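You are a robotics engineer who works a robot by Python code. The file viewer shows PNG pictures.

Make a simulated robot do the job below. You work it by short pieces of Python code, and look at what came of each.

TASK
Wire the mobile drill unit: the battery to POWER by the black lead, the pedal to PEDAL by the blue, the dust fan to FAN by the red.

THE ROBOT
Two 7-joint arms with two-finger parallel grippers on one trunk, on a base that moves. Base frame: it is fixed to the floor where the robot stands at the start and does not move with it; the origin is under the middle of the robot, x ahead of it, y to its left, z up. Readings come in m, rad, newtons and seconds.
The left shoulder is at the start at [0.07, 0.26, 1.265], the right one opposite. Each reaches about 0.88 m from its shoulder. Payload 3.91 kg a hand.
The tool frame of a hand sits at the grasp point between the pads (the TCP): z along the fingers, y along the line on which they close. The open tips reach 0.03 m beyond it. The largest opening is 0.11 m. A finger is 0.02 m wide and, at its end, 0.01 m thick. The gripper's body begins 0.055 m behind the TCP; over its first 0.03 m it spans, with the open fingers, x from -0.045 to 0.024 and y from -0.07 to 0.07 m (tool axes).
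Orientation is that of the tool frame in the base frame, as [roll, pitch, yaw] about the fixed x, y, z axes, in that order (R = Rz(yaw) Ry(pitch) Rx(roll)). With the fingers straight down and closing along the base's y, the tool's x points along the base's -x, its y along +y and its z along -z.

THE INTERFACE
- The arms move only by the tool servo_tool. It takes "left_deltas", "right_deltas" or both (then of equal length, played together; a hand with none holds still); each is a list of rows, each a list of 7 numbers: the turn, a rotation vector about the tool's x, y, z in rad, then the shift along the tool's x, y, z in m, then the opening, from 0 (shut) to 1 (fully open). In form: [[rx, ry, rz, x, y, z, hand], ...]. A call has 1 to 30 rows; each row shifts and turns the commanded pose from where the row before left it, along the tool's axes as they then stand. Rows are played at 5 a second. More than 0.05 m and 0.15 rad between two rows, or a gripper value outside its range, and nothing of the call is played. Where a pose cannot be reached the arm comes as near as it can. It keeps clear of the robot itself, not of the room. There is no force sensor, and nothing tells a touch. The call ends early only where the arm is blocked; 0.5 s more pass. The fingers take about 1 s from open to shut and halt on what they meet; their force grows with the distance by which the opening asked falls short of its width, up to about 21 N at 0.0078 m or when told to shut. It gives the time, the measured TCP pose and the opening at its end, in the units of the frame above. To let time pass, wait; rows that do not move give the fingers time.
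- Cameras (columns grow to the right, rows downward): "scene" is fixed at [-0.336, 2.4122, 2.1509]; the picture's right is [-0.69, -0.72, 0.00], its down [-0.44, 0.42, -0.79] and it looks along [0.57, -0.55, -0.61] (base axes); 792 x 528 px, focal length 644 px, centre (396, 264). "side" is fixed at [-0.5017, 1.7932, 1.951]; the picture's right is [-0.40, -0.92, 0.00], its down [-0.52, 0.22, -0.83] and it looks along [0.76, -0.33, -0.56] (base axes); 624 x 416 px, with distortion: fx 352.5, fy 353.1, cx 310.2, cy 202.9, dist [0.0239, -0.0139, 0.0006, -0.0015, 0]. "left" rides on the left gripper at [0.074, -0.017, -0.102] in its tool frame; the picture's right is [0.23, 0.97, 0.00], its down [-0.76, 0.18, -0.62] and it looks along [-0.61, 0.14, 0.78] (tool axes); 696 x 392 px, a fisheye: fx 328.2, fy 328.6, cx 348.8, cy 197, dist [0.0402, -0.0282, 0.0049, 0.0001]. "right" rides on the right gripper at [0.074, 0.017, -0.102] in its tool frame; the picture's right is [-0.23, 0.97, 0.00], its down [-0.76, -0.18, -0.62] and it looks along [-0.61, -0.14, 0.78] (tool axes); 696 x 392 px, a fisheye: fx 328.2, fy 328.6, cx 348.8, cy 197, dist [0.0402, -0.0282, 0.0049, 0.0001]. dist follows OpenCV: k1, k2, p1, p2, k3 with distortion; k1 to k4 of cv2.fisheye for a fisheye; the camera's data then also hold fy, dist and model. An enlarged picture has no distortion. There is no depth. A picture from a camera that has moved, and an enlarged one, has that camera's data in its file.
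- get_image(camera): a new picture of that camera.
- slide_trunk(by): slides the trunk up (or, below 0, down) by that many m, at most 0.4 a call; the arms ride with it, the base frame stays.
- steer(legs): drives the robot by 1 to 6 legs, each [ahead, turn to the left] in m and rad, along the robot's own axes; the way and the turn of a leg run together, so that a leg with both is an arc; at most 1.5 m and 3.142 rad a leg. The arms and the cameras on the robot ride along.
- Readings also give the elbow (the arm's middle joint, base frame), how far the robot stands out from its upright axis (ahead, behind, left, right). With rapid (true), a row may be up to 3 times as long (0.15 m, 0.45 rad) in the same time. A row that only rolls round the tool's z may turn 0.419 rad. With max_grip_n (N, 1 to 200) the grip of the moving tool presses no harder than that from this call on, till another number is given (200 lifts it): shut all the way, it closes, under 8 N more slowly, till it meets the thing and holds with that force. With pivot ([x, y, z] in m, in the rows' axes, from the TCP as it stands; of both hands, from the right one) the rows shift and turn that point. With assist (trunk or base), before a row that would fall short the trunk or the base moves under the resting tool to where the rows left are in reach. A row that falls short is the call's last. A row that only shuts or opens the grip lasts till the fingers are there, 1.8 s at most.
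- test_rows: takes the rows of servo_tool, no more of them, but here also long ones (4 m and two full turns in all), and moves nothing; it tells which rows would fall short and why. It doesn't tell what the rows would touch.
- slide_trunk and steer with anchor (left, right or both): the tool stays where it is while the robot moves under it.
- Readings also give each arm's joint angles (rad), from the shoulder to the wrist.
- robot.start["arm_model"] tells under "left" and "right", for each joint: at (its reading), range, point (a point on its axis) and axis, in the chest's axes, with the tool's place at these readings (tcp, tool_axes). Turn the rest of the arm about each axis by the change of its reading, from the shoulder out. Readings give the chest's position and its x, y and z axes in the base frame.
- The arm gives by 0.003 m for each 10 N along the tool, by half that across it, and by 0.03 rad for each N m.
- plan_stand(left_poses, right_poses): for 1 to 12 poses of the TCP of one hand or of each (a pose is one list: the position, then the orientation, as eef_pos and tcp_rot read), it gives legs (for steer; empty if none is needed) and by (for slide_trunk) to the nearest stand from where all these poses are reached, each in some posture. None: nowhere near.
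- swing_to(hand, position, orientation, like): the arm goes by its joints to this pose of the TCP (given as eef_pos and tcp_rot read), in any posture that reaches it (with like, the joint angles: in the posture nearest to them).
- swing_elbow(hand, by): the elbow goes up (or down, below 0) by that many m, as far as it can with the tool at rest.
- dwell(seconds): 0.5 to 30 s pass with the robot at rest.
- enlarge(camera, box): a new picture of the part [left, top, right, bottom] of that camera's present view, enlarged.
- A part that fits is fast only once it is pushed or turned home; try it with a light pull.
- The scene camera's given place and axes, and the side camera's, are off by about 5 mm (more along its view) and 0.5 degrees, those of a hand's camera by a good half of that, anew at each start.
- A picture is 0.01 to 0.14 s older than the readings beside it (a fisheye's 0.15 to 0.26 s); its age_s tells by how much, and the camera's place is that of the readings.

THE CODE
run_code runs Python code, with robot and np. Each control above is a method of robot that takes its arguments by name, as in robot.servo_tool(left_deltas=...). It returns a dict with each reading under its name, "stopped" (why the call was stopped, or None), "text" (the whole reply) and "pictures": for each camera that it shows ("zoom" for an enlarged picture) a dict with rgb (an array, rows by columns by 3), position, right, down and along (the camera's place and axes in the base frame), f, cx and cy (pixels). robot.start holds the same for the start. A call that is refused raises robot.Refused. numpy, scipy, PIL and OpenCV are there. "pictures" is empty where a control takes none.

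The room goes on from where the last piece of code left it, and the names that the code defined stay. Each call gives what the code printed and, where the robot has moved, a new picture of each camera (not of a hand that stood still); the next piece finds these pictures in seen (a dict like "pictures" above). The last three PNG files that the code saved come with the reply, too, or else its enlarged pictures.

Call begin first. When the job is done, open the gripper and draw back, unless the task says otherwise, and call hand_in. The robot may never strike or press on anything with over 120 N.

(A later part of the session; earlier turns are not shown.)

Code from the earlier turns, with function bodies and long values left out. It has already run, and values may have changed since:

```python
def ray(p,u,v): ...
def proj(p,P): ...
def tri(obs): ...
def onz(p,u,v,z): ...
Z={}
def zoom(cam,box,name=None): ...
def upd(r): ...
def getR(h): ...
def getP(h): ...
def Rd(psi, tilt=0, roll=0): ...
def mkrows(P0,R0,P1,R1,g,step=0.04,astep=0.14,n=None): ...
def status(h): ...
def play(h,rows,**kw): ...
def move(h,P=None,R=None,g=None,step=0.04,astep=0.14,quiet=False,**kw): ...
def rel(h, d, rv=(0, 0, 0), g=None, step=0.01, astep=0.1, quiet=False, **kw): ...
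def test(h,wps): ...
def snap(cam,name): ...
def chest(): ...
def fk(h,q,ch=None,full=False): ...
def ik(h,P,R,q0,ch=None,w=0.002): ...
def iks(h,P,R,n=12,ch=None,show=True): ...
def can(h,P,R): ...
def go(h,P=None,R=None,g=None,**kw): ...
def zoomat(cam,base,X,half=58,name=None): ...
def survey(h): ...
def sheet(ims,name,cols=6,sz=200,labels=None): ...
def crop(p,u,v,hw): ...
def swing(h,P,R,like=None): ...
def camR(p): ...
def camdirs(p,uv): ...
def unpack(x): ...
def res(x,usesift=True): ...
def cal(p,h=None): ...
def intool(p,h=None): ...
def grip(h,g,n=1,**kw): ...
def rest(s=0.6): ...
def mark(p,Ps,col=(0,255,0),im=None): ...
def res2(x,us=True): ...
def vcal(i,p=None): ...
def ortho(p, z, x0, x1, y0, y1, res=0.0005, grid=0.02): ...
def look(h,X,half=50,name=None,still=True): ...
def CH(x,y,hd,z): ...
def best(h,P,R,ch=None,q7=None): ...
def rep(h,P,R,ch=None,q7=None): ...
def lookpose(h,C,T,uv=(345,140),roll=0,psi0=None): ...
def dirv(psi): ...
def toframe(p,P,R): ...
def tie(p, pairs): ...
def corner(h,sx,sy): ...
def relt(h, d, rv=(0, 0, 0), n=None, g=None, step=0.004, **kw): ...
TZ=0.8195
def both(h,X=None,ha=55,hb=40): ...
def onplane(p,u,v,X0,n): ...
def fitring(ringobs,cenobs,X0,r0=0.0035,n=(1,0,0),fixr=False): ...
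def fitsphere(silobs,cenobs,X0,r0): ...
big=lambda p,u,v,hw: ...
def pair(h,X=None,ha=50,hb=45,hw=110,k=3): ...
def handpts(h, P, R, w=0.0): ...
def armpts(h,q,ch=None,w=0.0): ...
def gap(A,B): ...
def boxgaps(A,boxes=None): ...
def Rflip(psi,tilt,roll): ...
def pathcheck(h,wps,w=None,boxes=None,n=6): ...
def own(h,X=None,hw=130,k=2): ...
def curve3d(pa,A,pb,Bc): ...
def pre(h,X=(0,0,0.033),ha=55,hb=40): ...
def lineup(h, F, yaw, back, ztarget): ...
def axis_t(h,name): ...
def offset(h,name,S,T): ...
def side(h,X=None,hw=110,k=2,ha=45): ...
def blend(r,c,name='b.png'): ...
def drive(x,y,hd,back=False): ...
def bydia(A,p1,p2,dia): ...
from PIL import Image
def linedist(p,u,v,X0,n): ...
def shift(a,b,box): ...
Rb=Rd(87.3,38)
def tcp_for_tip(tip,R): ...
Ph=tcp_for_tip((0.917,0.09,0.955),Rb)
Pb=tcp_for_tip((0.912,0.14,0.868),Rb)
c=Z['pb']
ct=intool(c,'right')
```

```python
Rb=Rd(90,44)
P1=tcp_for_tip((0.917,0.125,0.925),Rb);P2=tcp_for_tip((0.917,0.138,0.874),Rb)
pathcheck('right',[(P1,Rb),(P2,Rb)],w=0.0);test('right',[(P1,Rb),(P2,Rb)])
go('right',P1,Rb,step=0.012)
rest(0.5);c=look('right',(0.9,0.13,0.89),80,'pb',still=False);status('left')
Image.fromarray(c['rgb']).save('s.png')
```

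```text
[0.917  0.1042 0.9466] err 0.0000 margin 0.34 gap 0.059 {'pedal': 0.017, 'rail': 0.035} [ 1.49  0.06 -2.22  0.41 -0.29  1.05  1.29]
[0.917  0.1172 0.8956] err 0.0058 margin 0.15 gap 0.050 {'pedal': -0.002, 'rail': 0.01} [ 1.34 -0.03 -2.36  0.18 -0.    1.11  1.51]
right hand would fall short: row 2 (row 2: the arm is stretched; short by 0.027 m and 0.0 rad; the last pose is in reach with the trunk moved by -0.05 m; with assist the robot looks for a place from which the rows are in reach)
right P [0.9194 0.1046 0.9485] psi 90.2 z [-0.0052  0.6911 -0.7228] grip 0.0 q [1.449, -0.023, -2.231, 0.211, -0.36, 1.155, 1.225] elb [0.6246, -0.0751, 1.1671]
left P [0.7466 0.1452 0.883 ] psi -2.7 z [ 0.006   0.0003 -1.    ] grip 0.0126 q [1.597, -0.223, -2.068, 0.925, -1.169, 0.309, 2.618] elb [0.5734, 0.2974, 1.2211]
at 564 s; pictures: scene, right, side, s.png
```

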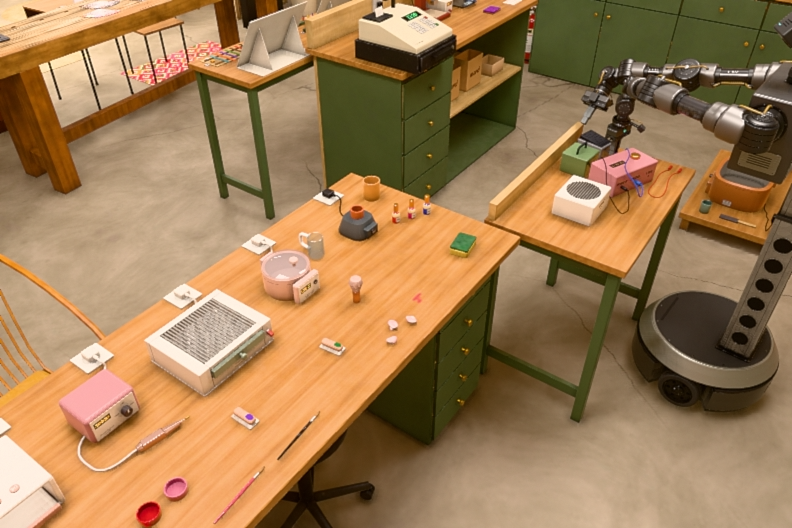

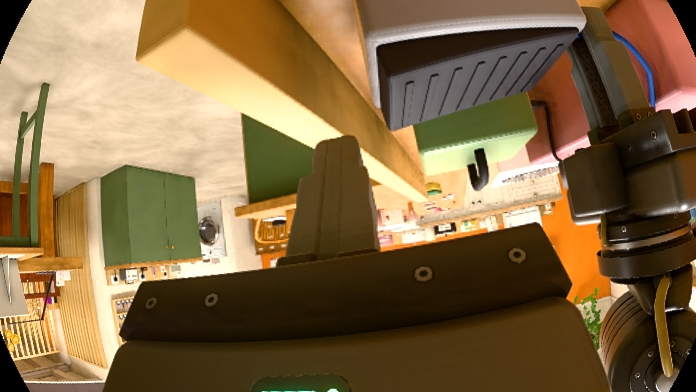

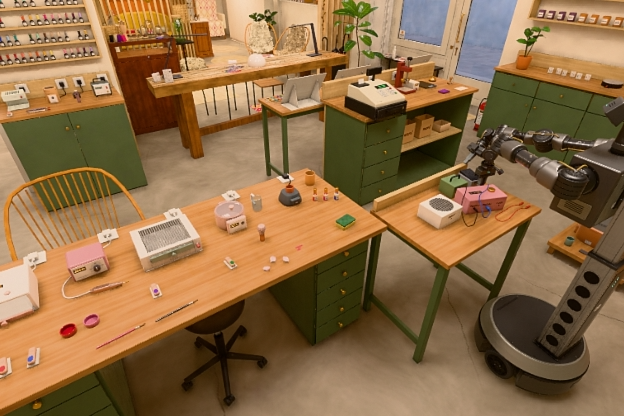

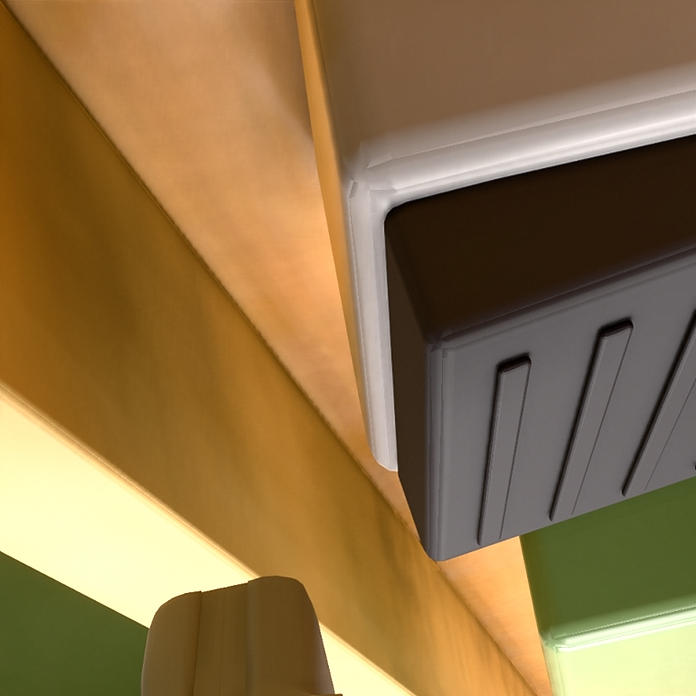

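```python
cx_,cy_,cz_=chest()[0]
for dz in (0,-0.04,-0.06,-0.08,-0.11):
    ch=CH(cx_,cy_,6.6,cz_+dz)
    print(dz,'L',rep('left',(0.7465,0.145,0.883),Rd(-2.7),ch,2.6),rep('left',(0.762,0.145,0.883),Rd(-2.7),ch,2.6),rep('left',(0.762,0.145,0.98),Rd(-2.7),ch,2.6),'R',rep('right',P2,Rb,ch,1.4))
```

```text
0 L 0.18[1.6, -0.2, -2.0, 0.9, -1.2, 0.3, 2.5] 0.12[1.6, -0.3, -2.0, 0.7, -1.2, 0.3, 2.5] 0.15[1.8, -0.3, -2.1, 0.9, -1.2, 0.5, 2.6] R X0.005[1.3, -0.0, -2.4, 0.2, -0.0, 1.1, 1.5]
-0.04 L 0.19[1.7, -0.2, -2.0, 1.0, -1.2, 0.3, 2.6] 0.14[1.7, -0.3, -2.1, 0.8, -1.2, 0.4, 2.5] 0.15[1.9, -0.3, -2.1, 0.9, -1.2, 0.6, 2.6] R 0.28[1.5, 0.0, -2.3, 0.3, -0.2, 1.1, 1.4]
-0.06 L 0.19[1.7, -0.2, -2.0, 1.0, -1.2, 0.4, 2.6] 0.15[1.7, -0.3, -2.1, 0.9, -1.2, 0.4, 2.6] 0.14[1.9, -0.3, -2.1, 0.9, -1.2, 0.7, 2.6] R 0.34[1.5, 0.0, -2.2, 0.4, -0.3, 1.0, 1.3]
-0.08 L 0.20[1.8, -0.2, -2.0, 1.0, -1.2, 0.4, 2.7] 0.15[1.7, -0.3, -2.1, 0.9, -1.2, 0.5, 2.6] 0.13[2.0, -0.3, -2.2, 0.9, -1.2, 0.7, 2.6] R 0.39[1.5, 0.1, -2.2, 0.5, -0.4, 1.0, 1.3]
-0.11 L 0.20[1.8, -0.2, -2.0, 1.0, -1.2, 0.5, 2.7] 0.15[1.8, -0.3, -2.1, 0.9, -1.2, 0.5, 2.6] 0.12[2.0, -0.3, -2.2, 0.9, -1.2, 0.8, 2.6] R 0.43[1.6, 0.1, -2.1, 0.5, -0.5, 1.0, 1.2]
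at 564 s; pictures: none, as the robot has not moved
```

```python
PL0,RL0=getP('left'),getR('left')
grip('left',0.3,4)
r=upd(robot.slide_trunk(by=-0.08,anchor='both'));print(r['stopped'])
status('left');status('right');print(chest()[0],PL0)
test('right',[(P2,Rb)])
rest(0.5)
a=look('left',getP('left')+getR('left')@[-0.015,0,0.025],60,still=False);a=intool(a,'left')
Image.fromarray(a['rgb']).save('s.png')
```

```text
None
left P [0.7472 0.1448 0.8834] psi -2.7 z [ 0.006   0.0003 -1.    ] grip 0.0329 q [1.751, -0.195, -2.002, 1.014, -1.257, 0.387, 2.646] elb [0.5729, 0.3069, 1.2006]
right P [0.9197 0.1034 0.9468] psi 90.2 z [-0.0025  0.6911 -0.7228] grip 0.0 q [1.604, -0.012, -2.112, 0.269, -0.71, 1.148, 1.002] elb [0.6337, -0.0753, 1.1469]
[0.162  0.0998 1.1462] [0.7466 0.1452 0.883 ]
every row is in reach
at 568 s; pictures: scene, left, side, s.png
```

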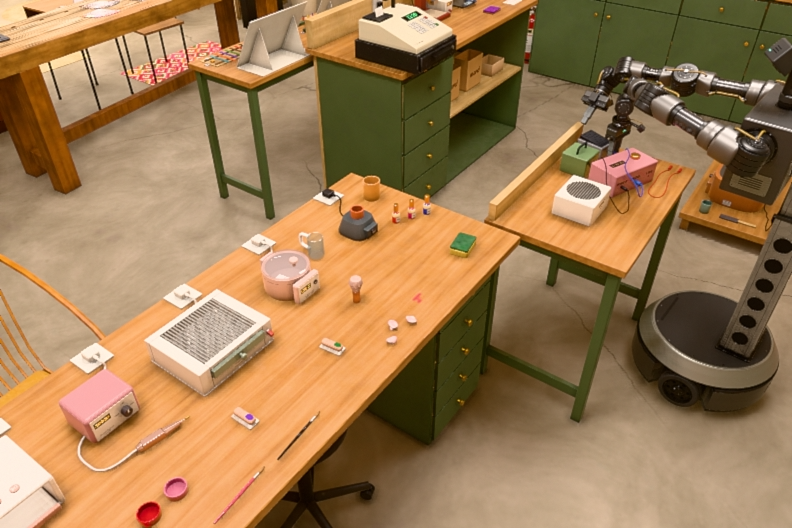

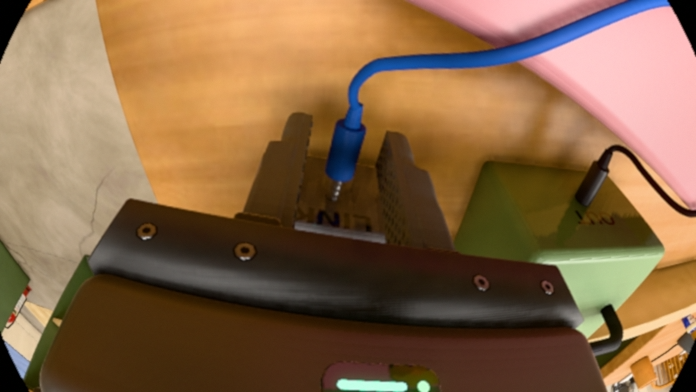

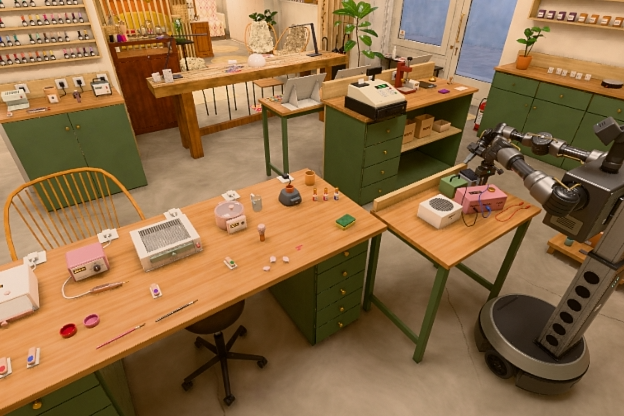

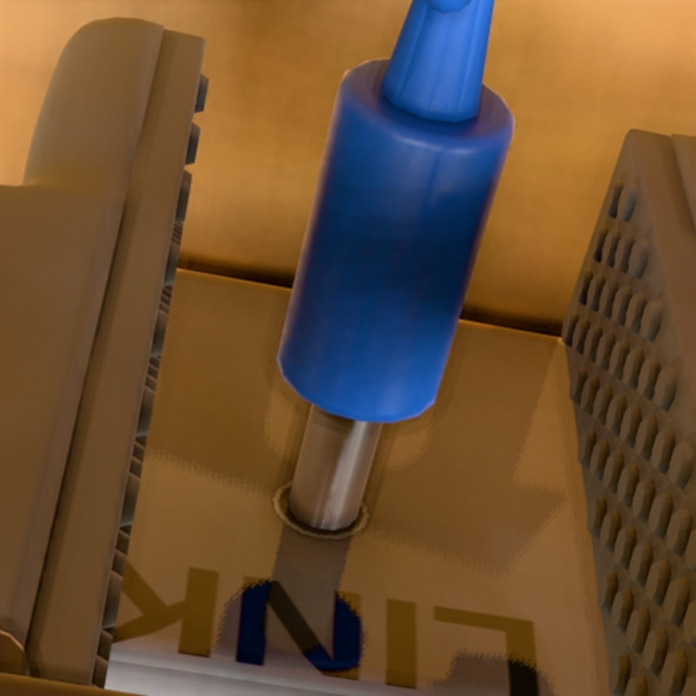

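```python
F=onz(a,357.5,379,0.0237);Rr=onz(a,428.5,95,0.0237);print(F,Rr,np.degrees(np.arctan2((Rr-F)[1],(Rr-F)[0])))
print(bydia(a,(278,360),(437,398),0.014),bydia(a,(343,72),(514,118),0.014))
e0=onz(a,178,268,0.062);e1=onz(a,560,338,0.062);print(e0,e1,np.degrees(np.arctan2(-(e1-e0)[0],(e1-e0)[1])))
print(onz(a,321,508,0.0237))
go('right',tcp_for_tip((0.917,0.134,0.90),Rb),Rb,step=0.008)
go('right',P2,Rb,step=0.006)
rest(0.5);c=look('right',(0.905,0.138,0.875),80,'pb',still=False);status('left')
Image.fromarray(c['rgb']).save('s.png')
```

```text
[-0.0149  0.      0.0237] [ 0.0118 -0.0002  0.0237] -0.5018385120929003
[-0.0161  0.0002  0.0254] [0.0092 0.0005 0.0293]
[-0.0311 -0.0162  0.062 ] [-0.0307  0.0254  0.062 ] -0.5914311597037433
[-0.0293 -0.0002  0.0237]
right P [0.9154 0.1141 0.9219] psi 90.0 z [-0.0051  0.699  -0.7151] grip 0.0 q [1.559, -0.002, -2.105, 0.307, -0.613, 1.1, 1.059] elb [0.6315, -0.0794, 1.1322]
right P [0.919  0.1166 0.8972] psi 90.0 z [ 0.0057  0.6947 -0.7193] grip 0.0 q [1.52, -0.016, -2.136, 0.288, -0.534, 1.091, 1.114] elb [0.6326, -0.0774, 1.1116]
left P [0.7469 0.1446 0.8831] psi -2.7 z [ 0.0051  0.0014 -1.    ] grip 0.0329 q [1.751, -0.195, -2.004, 1.012, -1.257, 0.387, 2.644] elb [0.5727, 0.3081, 1.1977]
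at 571 s; pictures: scene, right, side, s.png
```

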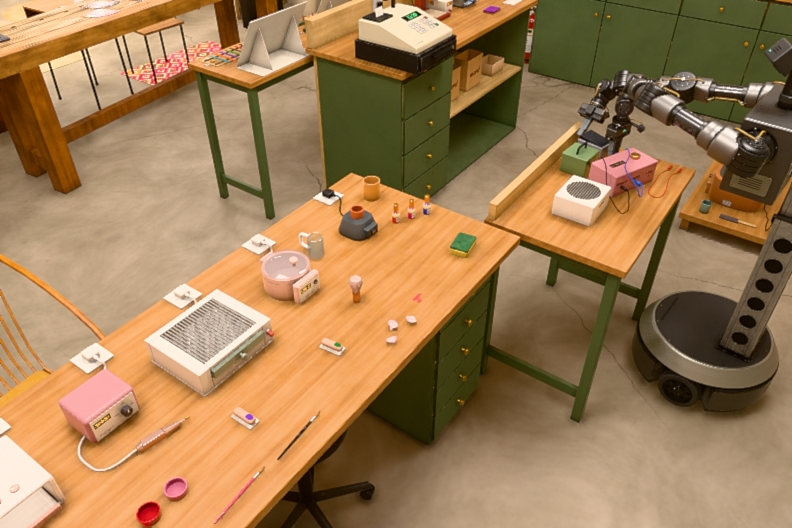

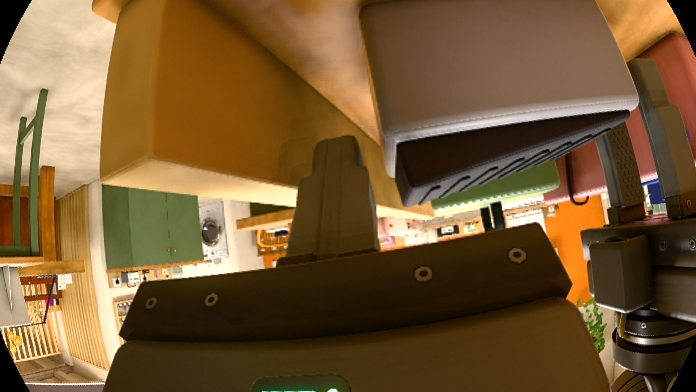

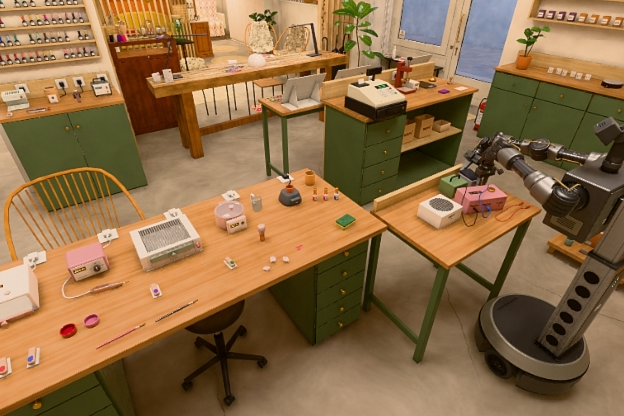

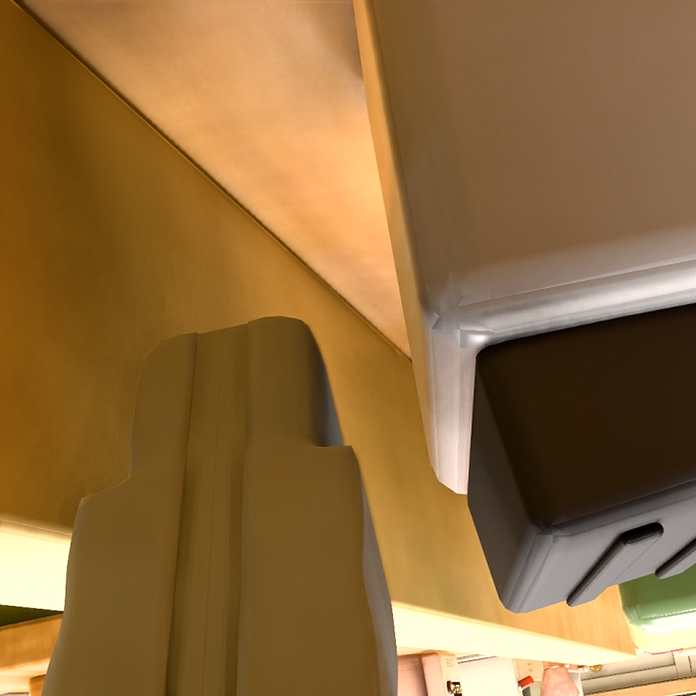

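```python
relt('left',(0.0005,0,0),n=1)
grip('left',0.17,2);grip('left',0,5);status('left')
rel('right',(-0.0085,0.001,-0.002),step=0.003)
rest(0.5);c=look('right',(0.90,0.138,0.875),60,'pb',still=False)
o=own('left',(-0.02,0,0.0237),hw=174,k=2)
Image.fromarray(np.hstack([c['rgb'],o])).save('s.png')
```

```text
left P [0.7467 0.1462 0.8841] psi -2.7 z [ 0.0091  0.0022 -1.    ] grip 0.0329 q [1.751, -0.192, -2.002, 1.018, -1.257, 0.384, 2.648] elb [0.575, 0.3083, 1.2006]
left P [0.747  0.1461 0.8846] psi -2.7 z [ 0.0051  0.0024 -1.    ] grip 0.0127 q [1.751, -0.194, -2.004, 1.014, -1.258, 0.387, 2.644] elb [0.575, 0.3083, 1.2006]
right P [0.9093 0.1175 0.8951] psi 90.1 z [ 0.0053  0.6947 -0.7193] grip 0.0 q [1.536, 0.024, -2.016, 0.384, -0.674, 0.981, 0.988] elb [0.6332, -0.0906, 1.1191]
at 576 s; pictures: scene, right, left, side, s.png
```

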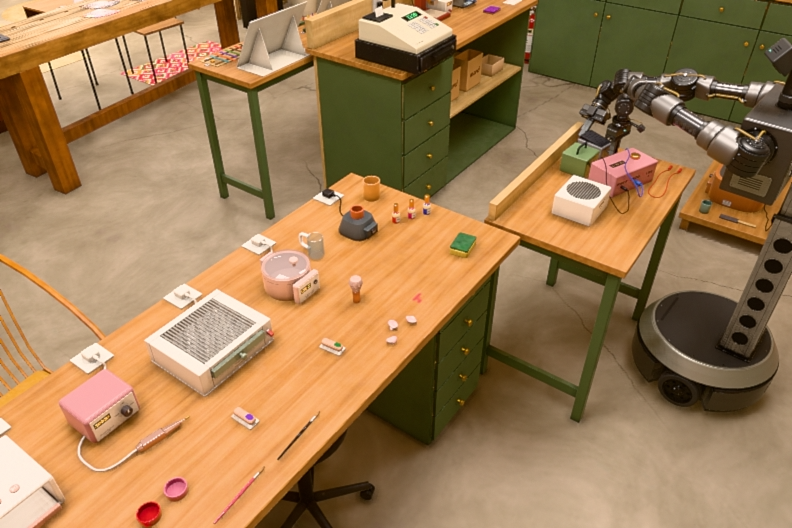

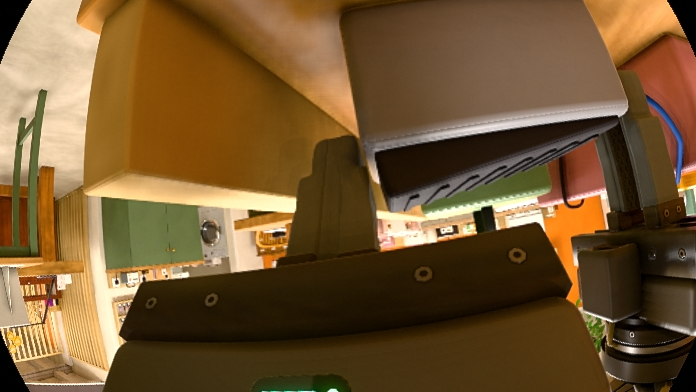

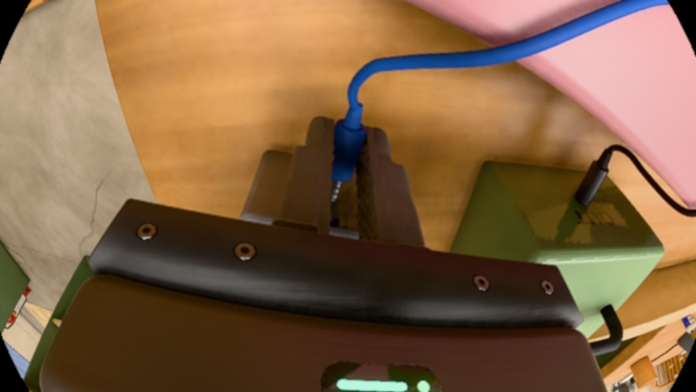

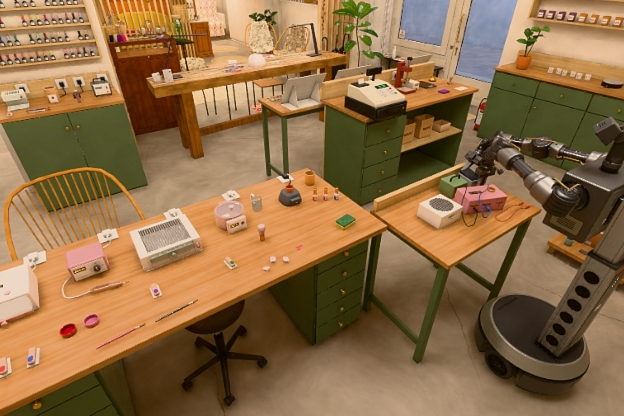

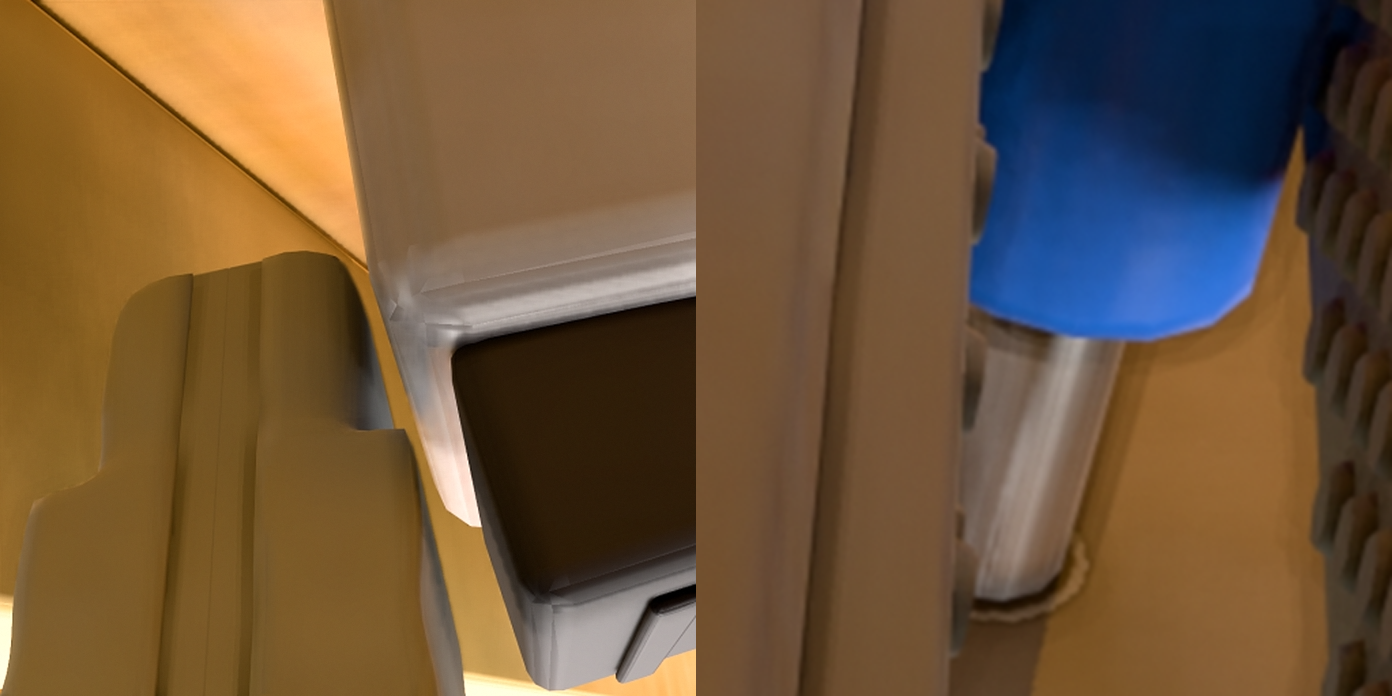

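```python
rel('right',(-0.002,0,0),step=0.002)
n=axis_t('left','LINK');ims=[];P0=getP('left');tot=0
for i in range(4):
    d=[0.004,0.004,0.003,0.003][i];relt('left',n*d,n=3);tot+=d
    ims.append(own('left',(-0.018,0,0.0237),hw=110,k=2));print('cmd %.1f moved %.1f'%(tot*1000,(getP('left')-P0)@dirv(-2.7)*1000),getP('right'))
Image.fromarray(np.hstack(ims)).save('s.png')
```

```text
right P [0.9066 0.1193 0.894 ] psi 89.9 z [ 0.0034  0.694  -0.72  ] grip 0.0 q [1.538, 0.033, -1.993, 0.405, -0.696, 0.958, 0.972] elb [0.6337, -0.0947, 1.121]
left P [0.7501 0.1453 0.8827] psi -2.7 z [ 0.0021  0.0015 -1.    ] grip 0.0127 q [1.749, -0.206, -2.012, 0.986, -1.26, 0.403, 2.628] elb [0.5705, 0.3076, 1.1987]
cmd 4.0 moved 3.1 [0.9063 0.1195 0.8944]
left P [0.7528 0.144  0.8822] psi -2.7 z [-0.0029  0.0017 -1.    ] grip 0.0127 q [1.747, -0.22, -2.025, 0.953, -1.26, 0.421, 2.611] elb [0.5718, 0.2993, 1.1956]
cmd 8.0 moved 5.9 [0.9086 0.1168 0.8951]
left P [0.7539 0.144  0.8829] psi -2.7 z [-0.0029  0.0017 -1.    ] grip 0.0127 q [1.745, -0.229, -2.033, 0.932, -1.262, 0.433, 2.597] elb [0.5707, 0.2949, 1.1915]
cmd 11.0 moved 7.0 [0.9082 0.1183 0.8957]
left P [0.7583 0.1439 0.8841] psi -2.7 z [-0.0009  0.0016 -1.    ] grip 0.0127 q [1.744, -0.237, -2.042, 0.906, -1.26, 0.445, 2.585] elb [0.5718, 0.2901, 1.1938]
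cmd 14.0 moved 11.5 [0.9093 0.1169 0.8946]
at 582 s; pictures: scene, left, side, s.png
```

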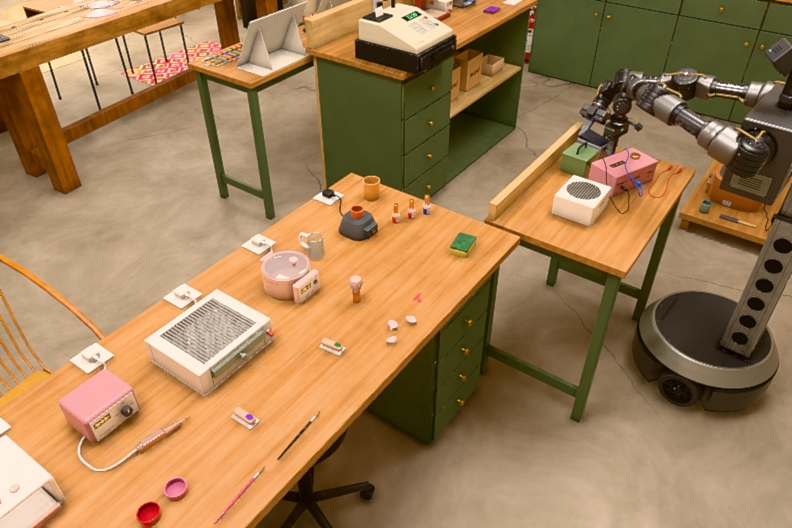

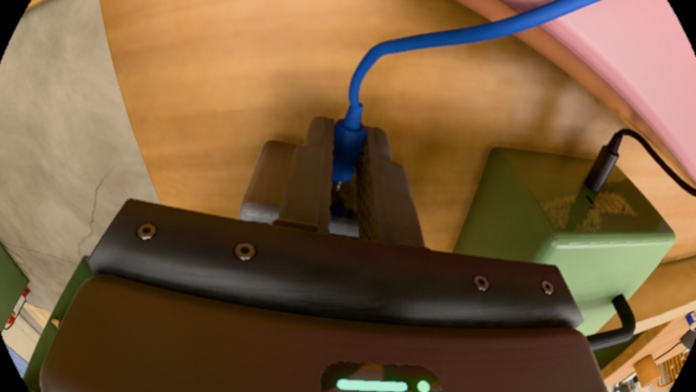

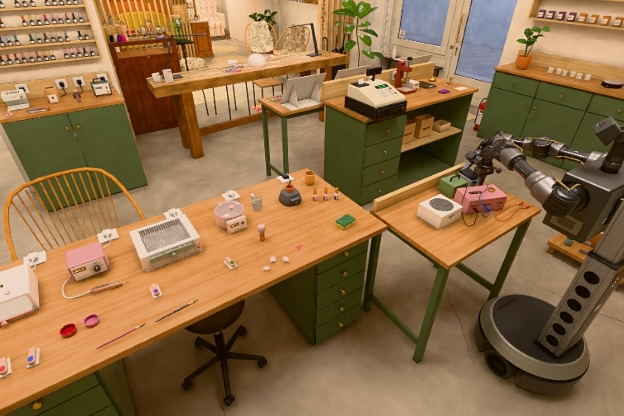

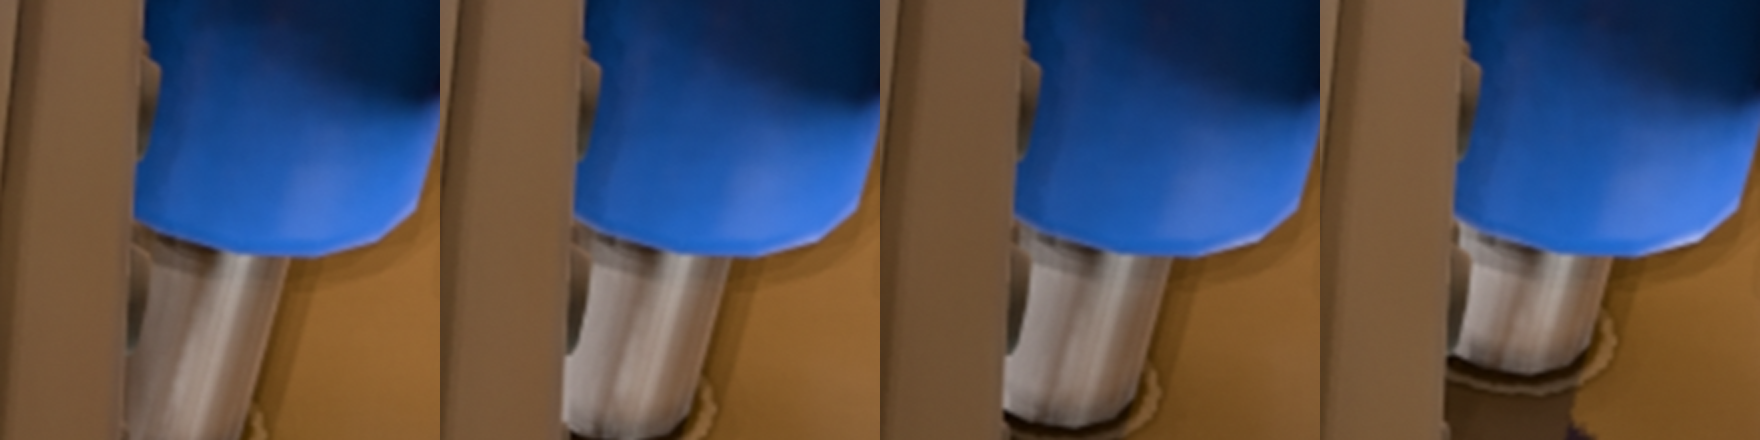

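```python
ims=[]
for i in range(4):
    d=[0.003,0.003,0.0025,0.002][i];relt('left',n*d,n=3);tot+=d
    ims.append(own('left',(-0.018,0,0.0237),hw=110,k=2));print('cmd %.1f moved %.1f'%(tot*1000,(getP('left')-P0)@dirv(-2.7)*1000),getP('right'))
Image.fromarray(np.hstack(ims)).save('s.png')
```

```text
left P [0.7601 0.1445 0.8833] psi -2.8 z [-0.003   0.0007 -1.    ] grip 0.0127 q [1.742, -0.246, -2.053, 0.881, -1.26, 0.459, 2.569] elb [0.5666, 0.2875, 1.1956]
cmd 17.0 moved 13.4 [0.9093 0.1169 0.8946]
left P [0.7632 0.1428 0.8838] psi -2.7 z [-0.0039  0.0018 -1.    ] grip 0.0127 q [1.74, -0.26, -2.068, 0.848, -1.26, 0.478, 2.552] elb [0.57, 0.2848, 1.1896]
cmd 20.0 moved 16.4 [0.9093 0.1169 0.8946]
left P [0.7652 0.1442 0.8829] psi -2.7 z [-0.0019  0.0017 -1.    ] grip 0.0127 q [1.738, -0.269, -2.079, 0.827, -1.258, 0.489, 2.541] elb [0.5651, 0.2783, 1.1898]
cmd 22.5 moved 18.4 [0.9093 0.1169 0.8946]
left P [0.7657 0.1441 0.883 ] psi -2.7 z [-0.0049  0.0018 -1.    ] grip 0.0127 q [1.737, -0.276, -2.087, 0.812, -1.262, 0.503, 2.534] elb [0.5688, 0.277, 1.1911]
cmd 24.5 moved 20.0 [0.9097 0.1169 0.8946]
at 588 s; pictures: scene, left, side, s.png
```

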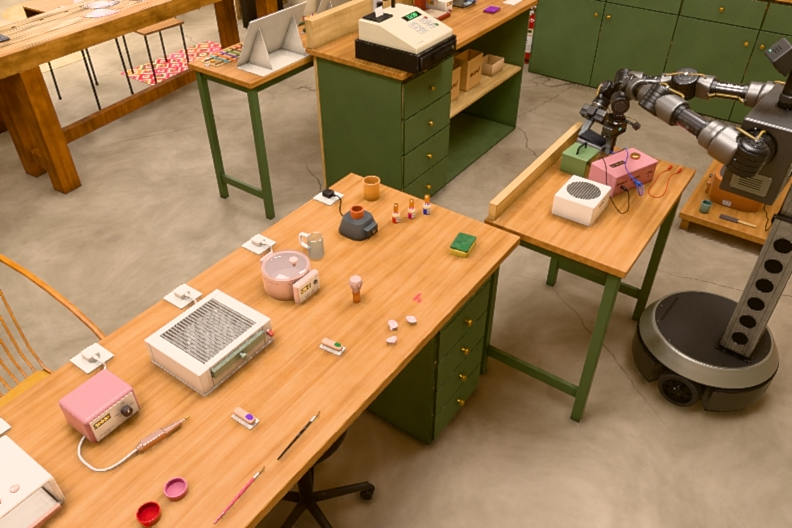

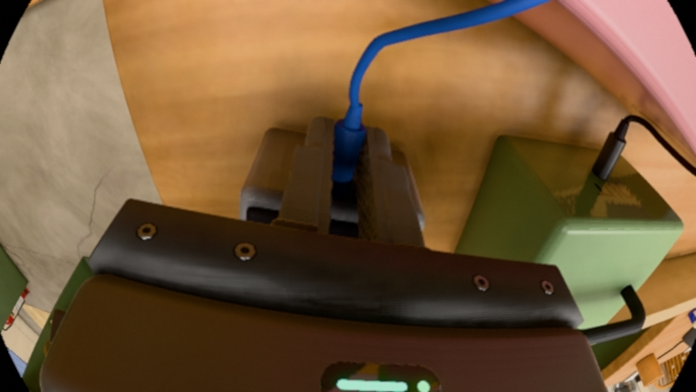

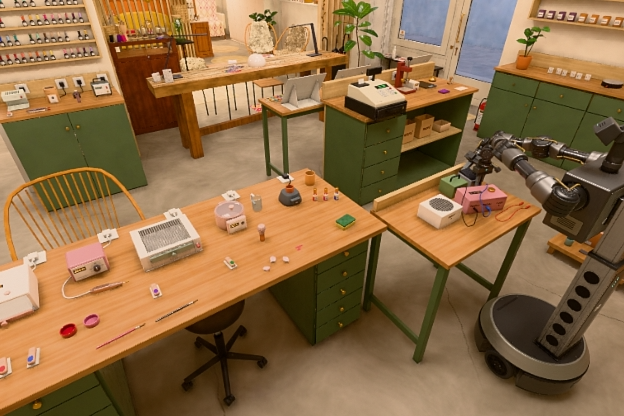

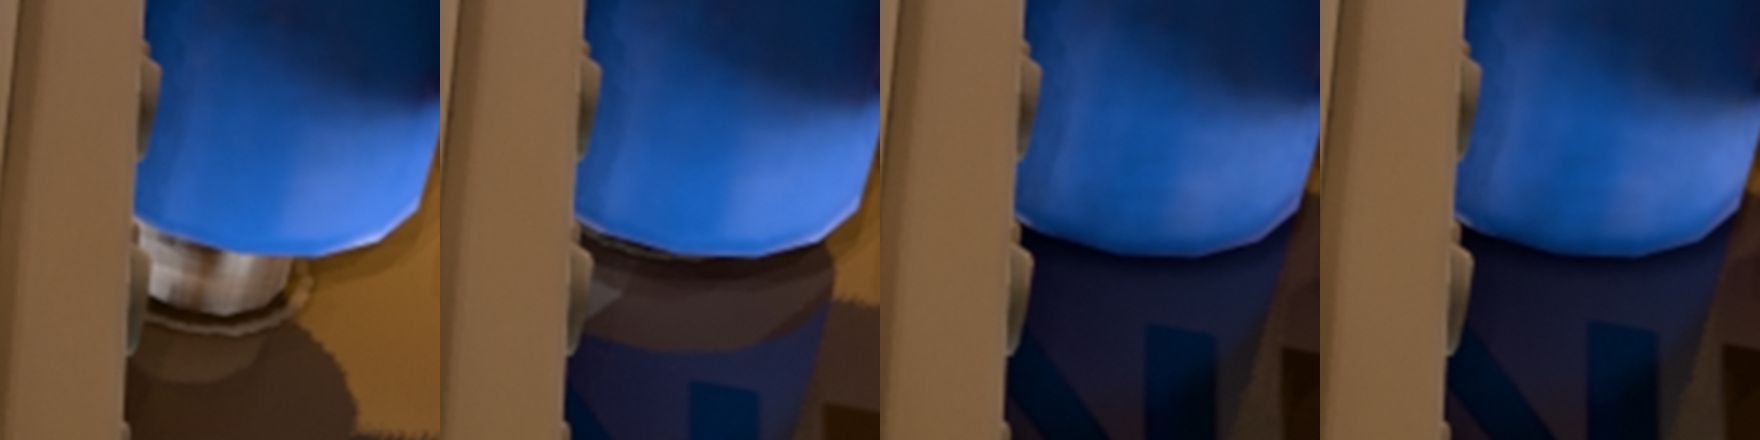

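```python
pv=[0,0,0.0237];ims=[]
relt('left',n*0.001,n=1)
relt('left',(0,0,0),(0.04,0,0),n=2,pivot=pv);relt('left',(0,0,0),(-0.08,0,0),n=3,pivot=pv);relt('left',(0,0,0),(0.04,0,0),n=2,pivot=pv)
ims.append(own('left',(-0.018,0,0.0237),hw=110,k=2));print(getP('right'))
relt('left',-n*0.007,n=3);ims.append(own('left',(-0.018,0,0.0237),hw=110,k=2));print(getP('right'))
relt('left',-n*0.003,n=3);ims.append(own('left',(-0.018,0,0.0237),hw=110,k=2));print(getP('right'))
Image.fromarray(np.hstack(ims)).save('s.png')
```

```text
left P [0.7674 0.1443 0.8844] psi -2.7 z [-0.01    0.0011 -0.9999] grip 0.0127 q [1.737, -0.281, -2.093, 0.801, -1.262, 0.511, 2.527] elb [0.5694, 0.2772, 1.1892]
left P [0.7673 0.144  0.8836] psi -2.4 z [-0.0106 -0.0382 -0.9992] grip 0.0127 q [1.731, -0.244, -2.054, 0.834, -1.246, 0.49, 2.539] elb [0.5719, 0.2903, 1.1915]
left P [0.7683 0.1435 0.8829] psi -2.6 z [-0.0063  0.0379 -0.9993] grip 0.0127 q [1.735, -0.321, -2.133, 0.747, -1.285, 0.534, 2.51] elb [0.5663, 0.2625, 1.1887]
left P [0.7689 0.1424 0.884 ] psi -2.4 z [-0.01   -0.0002 -0.9999] grip 0.0127 q [1.733, -0.286, -2.093, 0.785, -1.271, 0.511, 2.52] elb [0.5681, 0.2717, 1.1874]
[0.9111 0.117  0.8944]
left P [0.7654 0.1441 0.8832] psi -2.7 z [ 0.0029 -0.0017 -1.    ] grip 0.0127 q [1.735, -0.253, -2.053, 0.852, -1.267, 0.459, 2.55] elb [0.5698, 0.2876, 1.19]
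[0.9084 0.1179 0.8949]
left P [0.7634 0.1439 0.8839] psi -2.6 z [ 0.006  -0.0007 -1.    ] grip 0.0127 q [1.737, -0.241, -2.037, 0.878, -1.267, 0.438, 2.566] elb [0.57, 0.2907, 1.1908]
[0.9065 0.1195 0.8949]
at 594 s; pictures: scene, left, side, s.png
```

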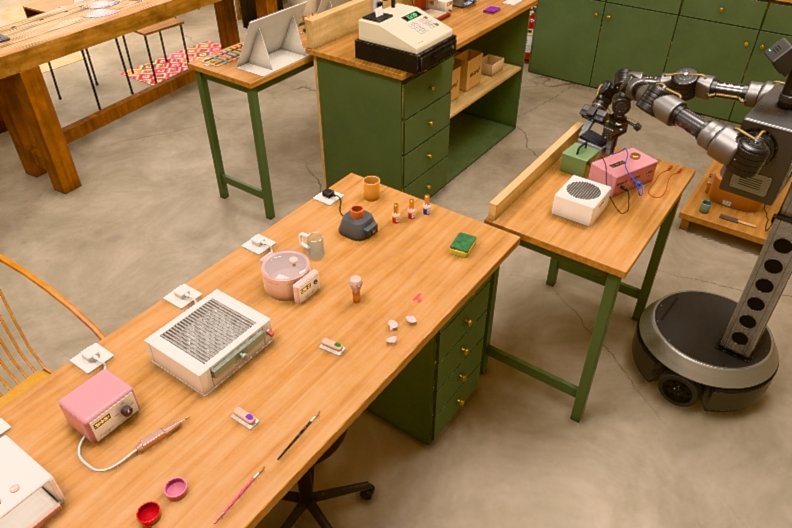

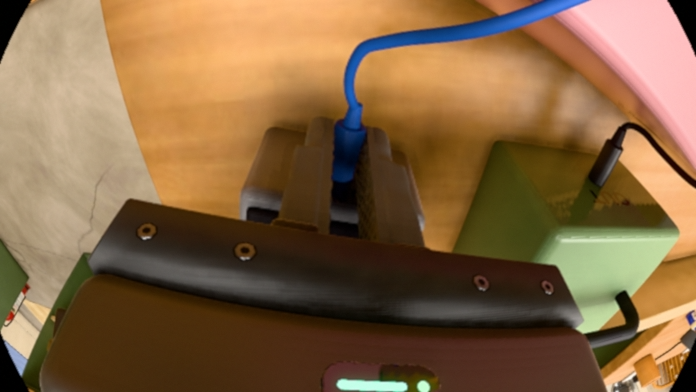

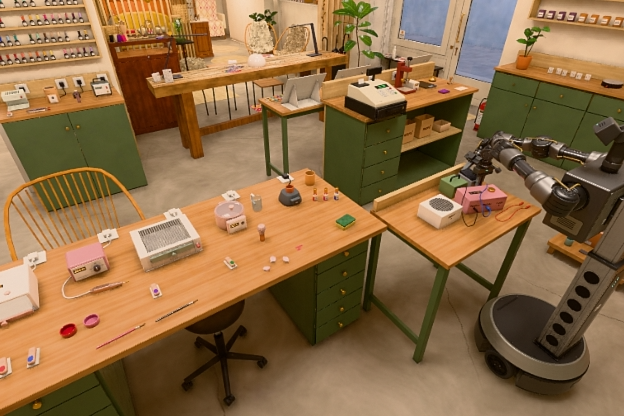

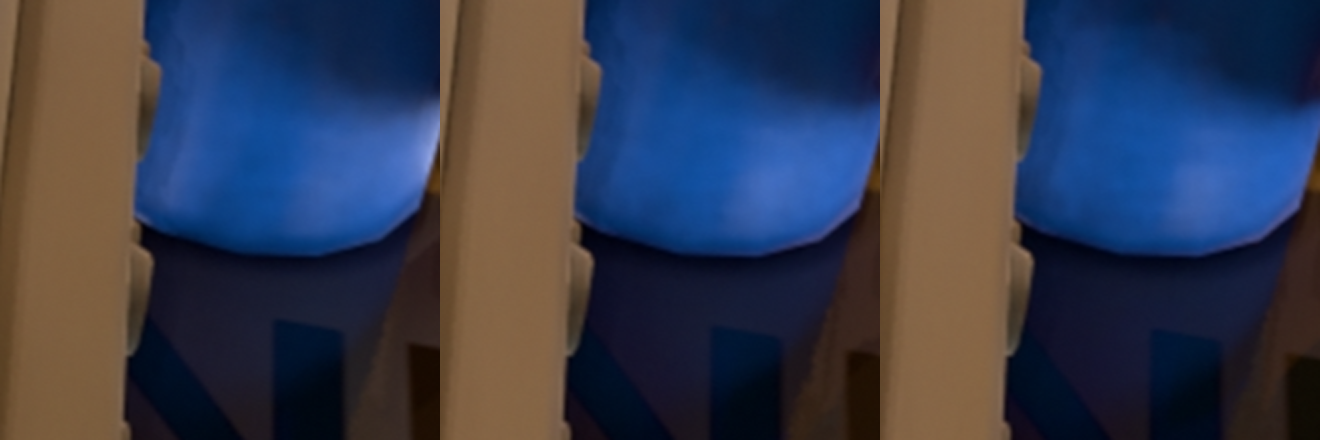

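```python
ims=[]
relt('left',n*0.009,n=4);ims.append(own('left',(-0.018,0,0.0237),hw=110,k=2))
relt('left',-n*0.0055,n=3);ims.append(own('left',(-0.018,0,0.0237),hw=110,k=2))
grip('left',0.25,4);ims.append(own('left',(-0.018,0,0.0237),hw=110,k=2))
rel('right',(0.006,0,0),step=0.003)
rel('right',(0,-0.02,0.075),step=0.012)
rel('left',(-0.003,0,0.04),step=0.008)
rel('left',(-0.01,0.0,0.07),step=0.015)
Image.fromarray(np.hstack(ims)).save('s.png')
P,R,a_=lookpose('right',(0.765,-0.12,0.96),(0.775,0.146,0.865));print(P,a_)
pathcheck('right',[((0.88,0.02,0.99),Rd(90,44)),(P,R)])
```

```text
left P [0.7666 0.1439 0.883 ] psi -2.4 z [-0.0071 -0.0013 -1.    ] grip 0.0127 q [1.731, -0.274, -2.073, 0.805, -1.274, 0.492, 2.525] elb [0.5659, 0.2747, 1.1895]
left P [0.7646 0.1439 0.8839] psi -2.6 z [ 0.0029 -0.0017 -1.    ] grip 0.0127 q [1.733, -0.255, -2.049, 0.845, -1.272, 0.457, 2.548] elb [0.5704, 0.2825, 1.1903]
right P [0.9138 0.1188 0.8941] psi 90.0 z [ 0.0037  0.694  -0.72  ] grip 0.0 q [1.527, 0.0, -2.077, 0.33, -0.614, 1.04, 1.042] elb [0.6309, -0.0815, 1.1147]
right P [0.9128 0.0976 0.9699] psi 89.9 z [ 0.0081  0.6925 -0.7214] grip 0.0 q [1.669, 0.087, -1.988, 0.469, -0.794, 1.005, 0.965] elb [0.636, -0.1112, 1.1711]
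left P [0.7623 0.1457 0.9233] psi -2.6 z [ 0.0029 -0.0017 -1.    ] grip 0.028 q [1.801, -0.241, -2.009, 0.871, -1.328, 0.487, 2.538] elb [0.5646, 0.2889, 1.2168]
left P [0.7529 0.145  0.9933] psi -2.6 z [ 0.0029 -0.0017 -1.    ] grip 0.028 q [1.977, -0.227, -2.077, 0.991, -1.278, 0.653, 2.628] elb [0.5505, 0.2898, 1.2784]
[0.7759 0.0128 0.9351] [94.8501 42.2065]
[0.88 0.02 0.99] err 0.0000 margin 0.57 gap 0.046 {'pedal': 0.039} [ 1.72  0.41 -1.81  0.93 -0.9   0.78  0.94]
[0.7759 0.0128 0.9351] err 0.0000 margin 0.57 gap 0.067 {} [ 1.59  0.66 -1.66  1.5  -0.88  0.47  1.03]
at 605 s; pictures: scene, right, left, side, s.png
```

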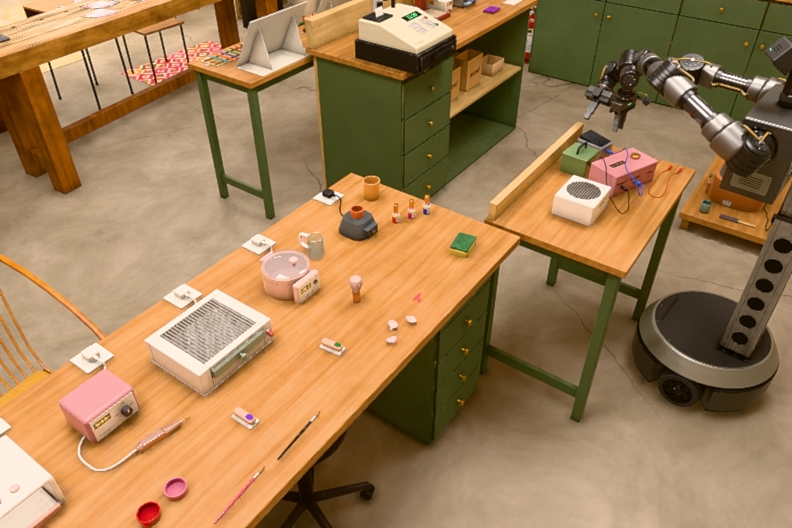

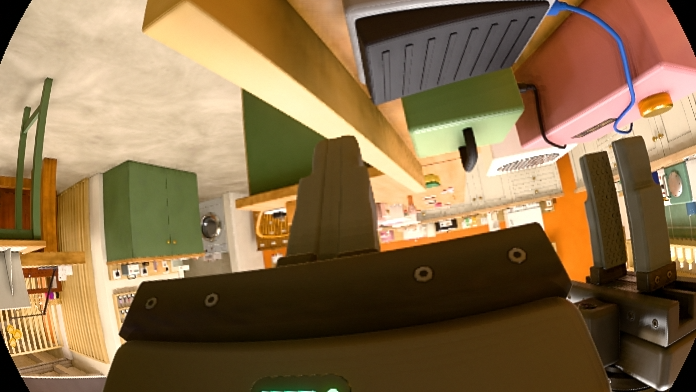

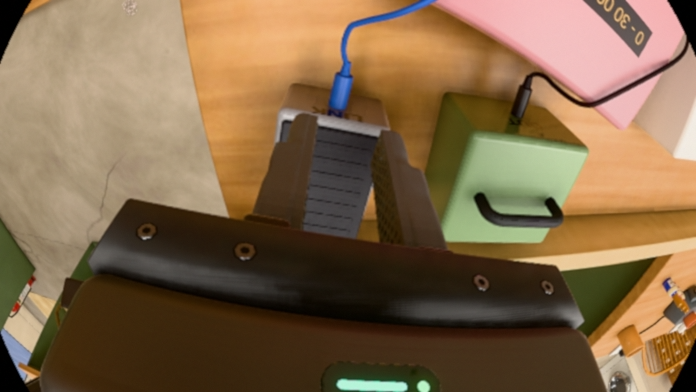

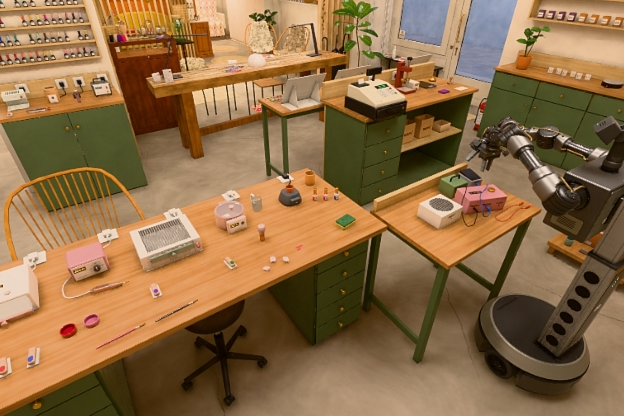

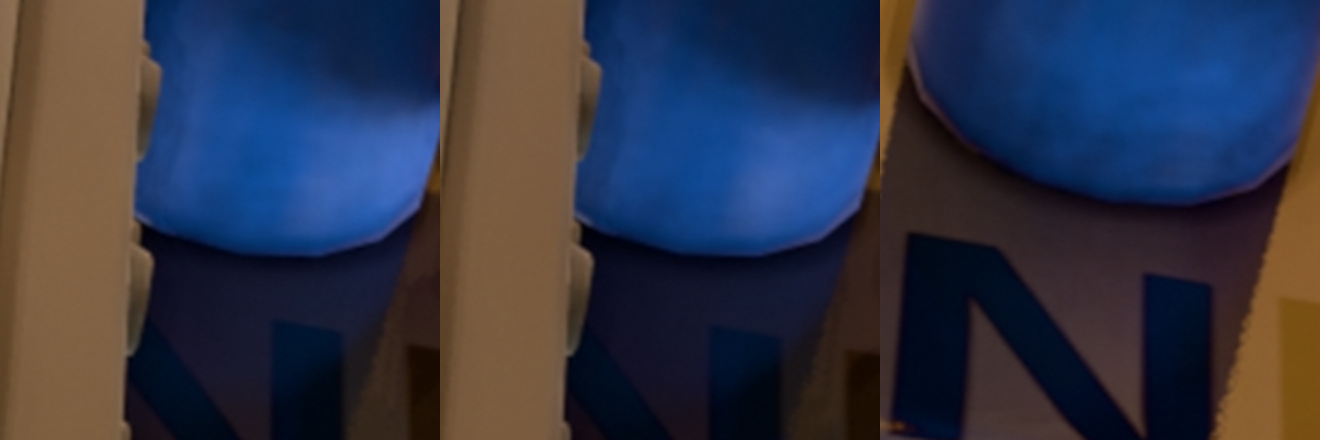

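```python
go('right',(0.88,0.02,0.99),Rd(90,44),step=0.02)
go('right',P,R,g=1.0,step=0.02)
rest(0.6)
a=look('right',(0.772,0.145,0.860),30,still=False);b=look('right',(0.748,0.291,0.861),22,still=False)
Image.fromarray(np.hstack([a['rgb'],b['rgb']])).save('s.png')
z=zoom('scene',[580,120,690,215]);Image.fromarray(z['rgb']).save('ov.png')
```

```text
right P [0.8809 0.0215 0.9916] psi 90.0 z [ 0.0057  0.6954 -0.7186] grip 0.0 q [1.698, 0.407, -1.735, 0.901, -0.984, 0.747, 0.867] elb [0.6249, -0.233, 1.1892]
right P [0.7741 0.0107 0.9345] psi 94.4 z [-0.0611  0.6686 -0.7411] grip 0.1097 q [1.59, 0.658, -1.634, 1.496, -0.916, 0.471, 1.025] elb [0.6016, -0.32, 1.1463]
at 608 s; pictures: scene, right, side, s.png, ov.png
```

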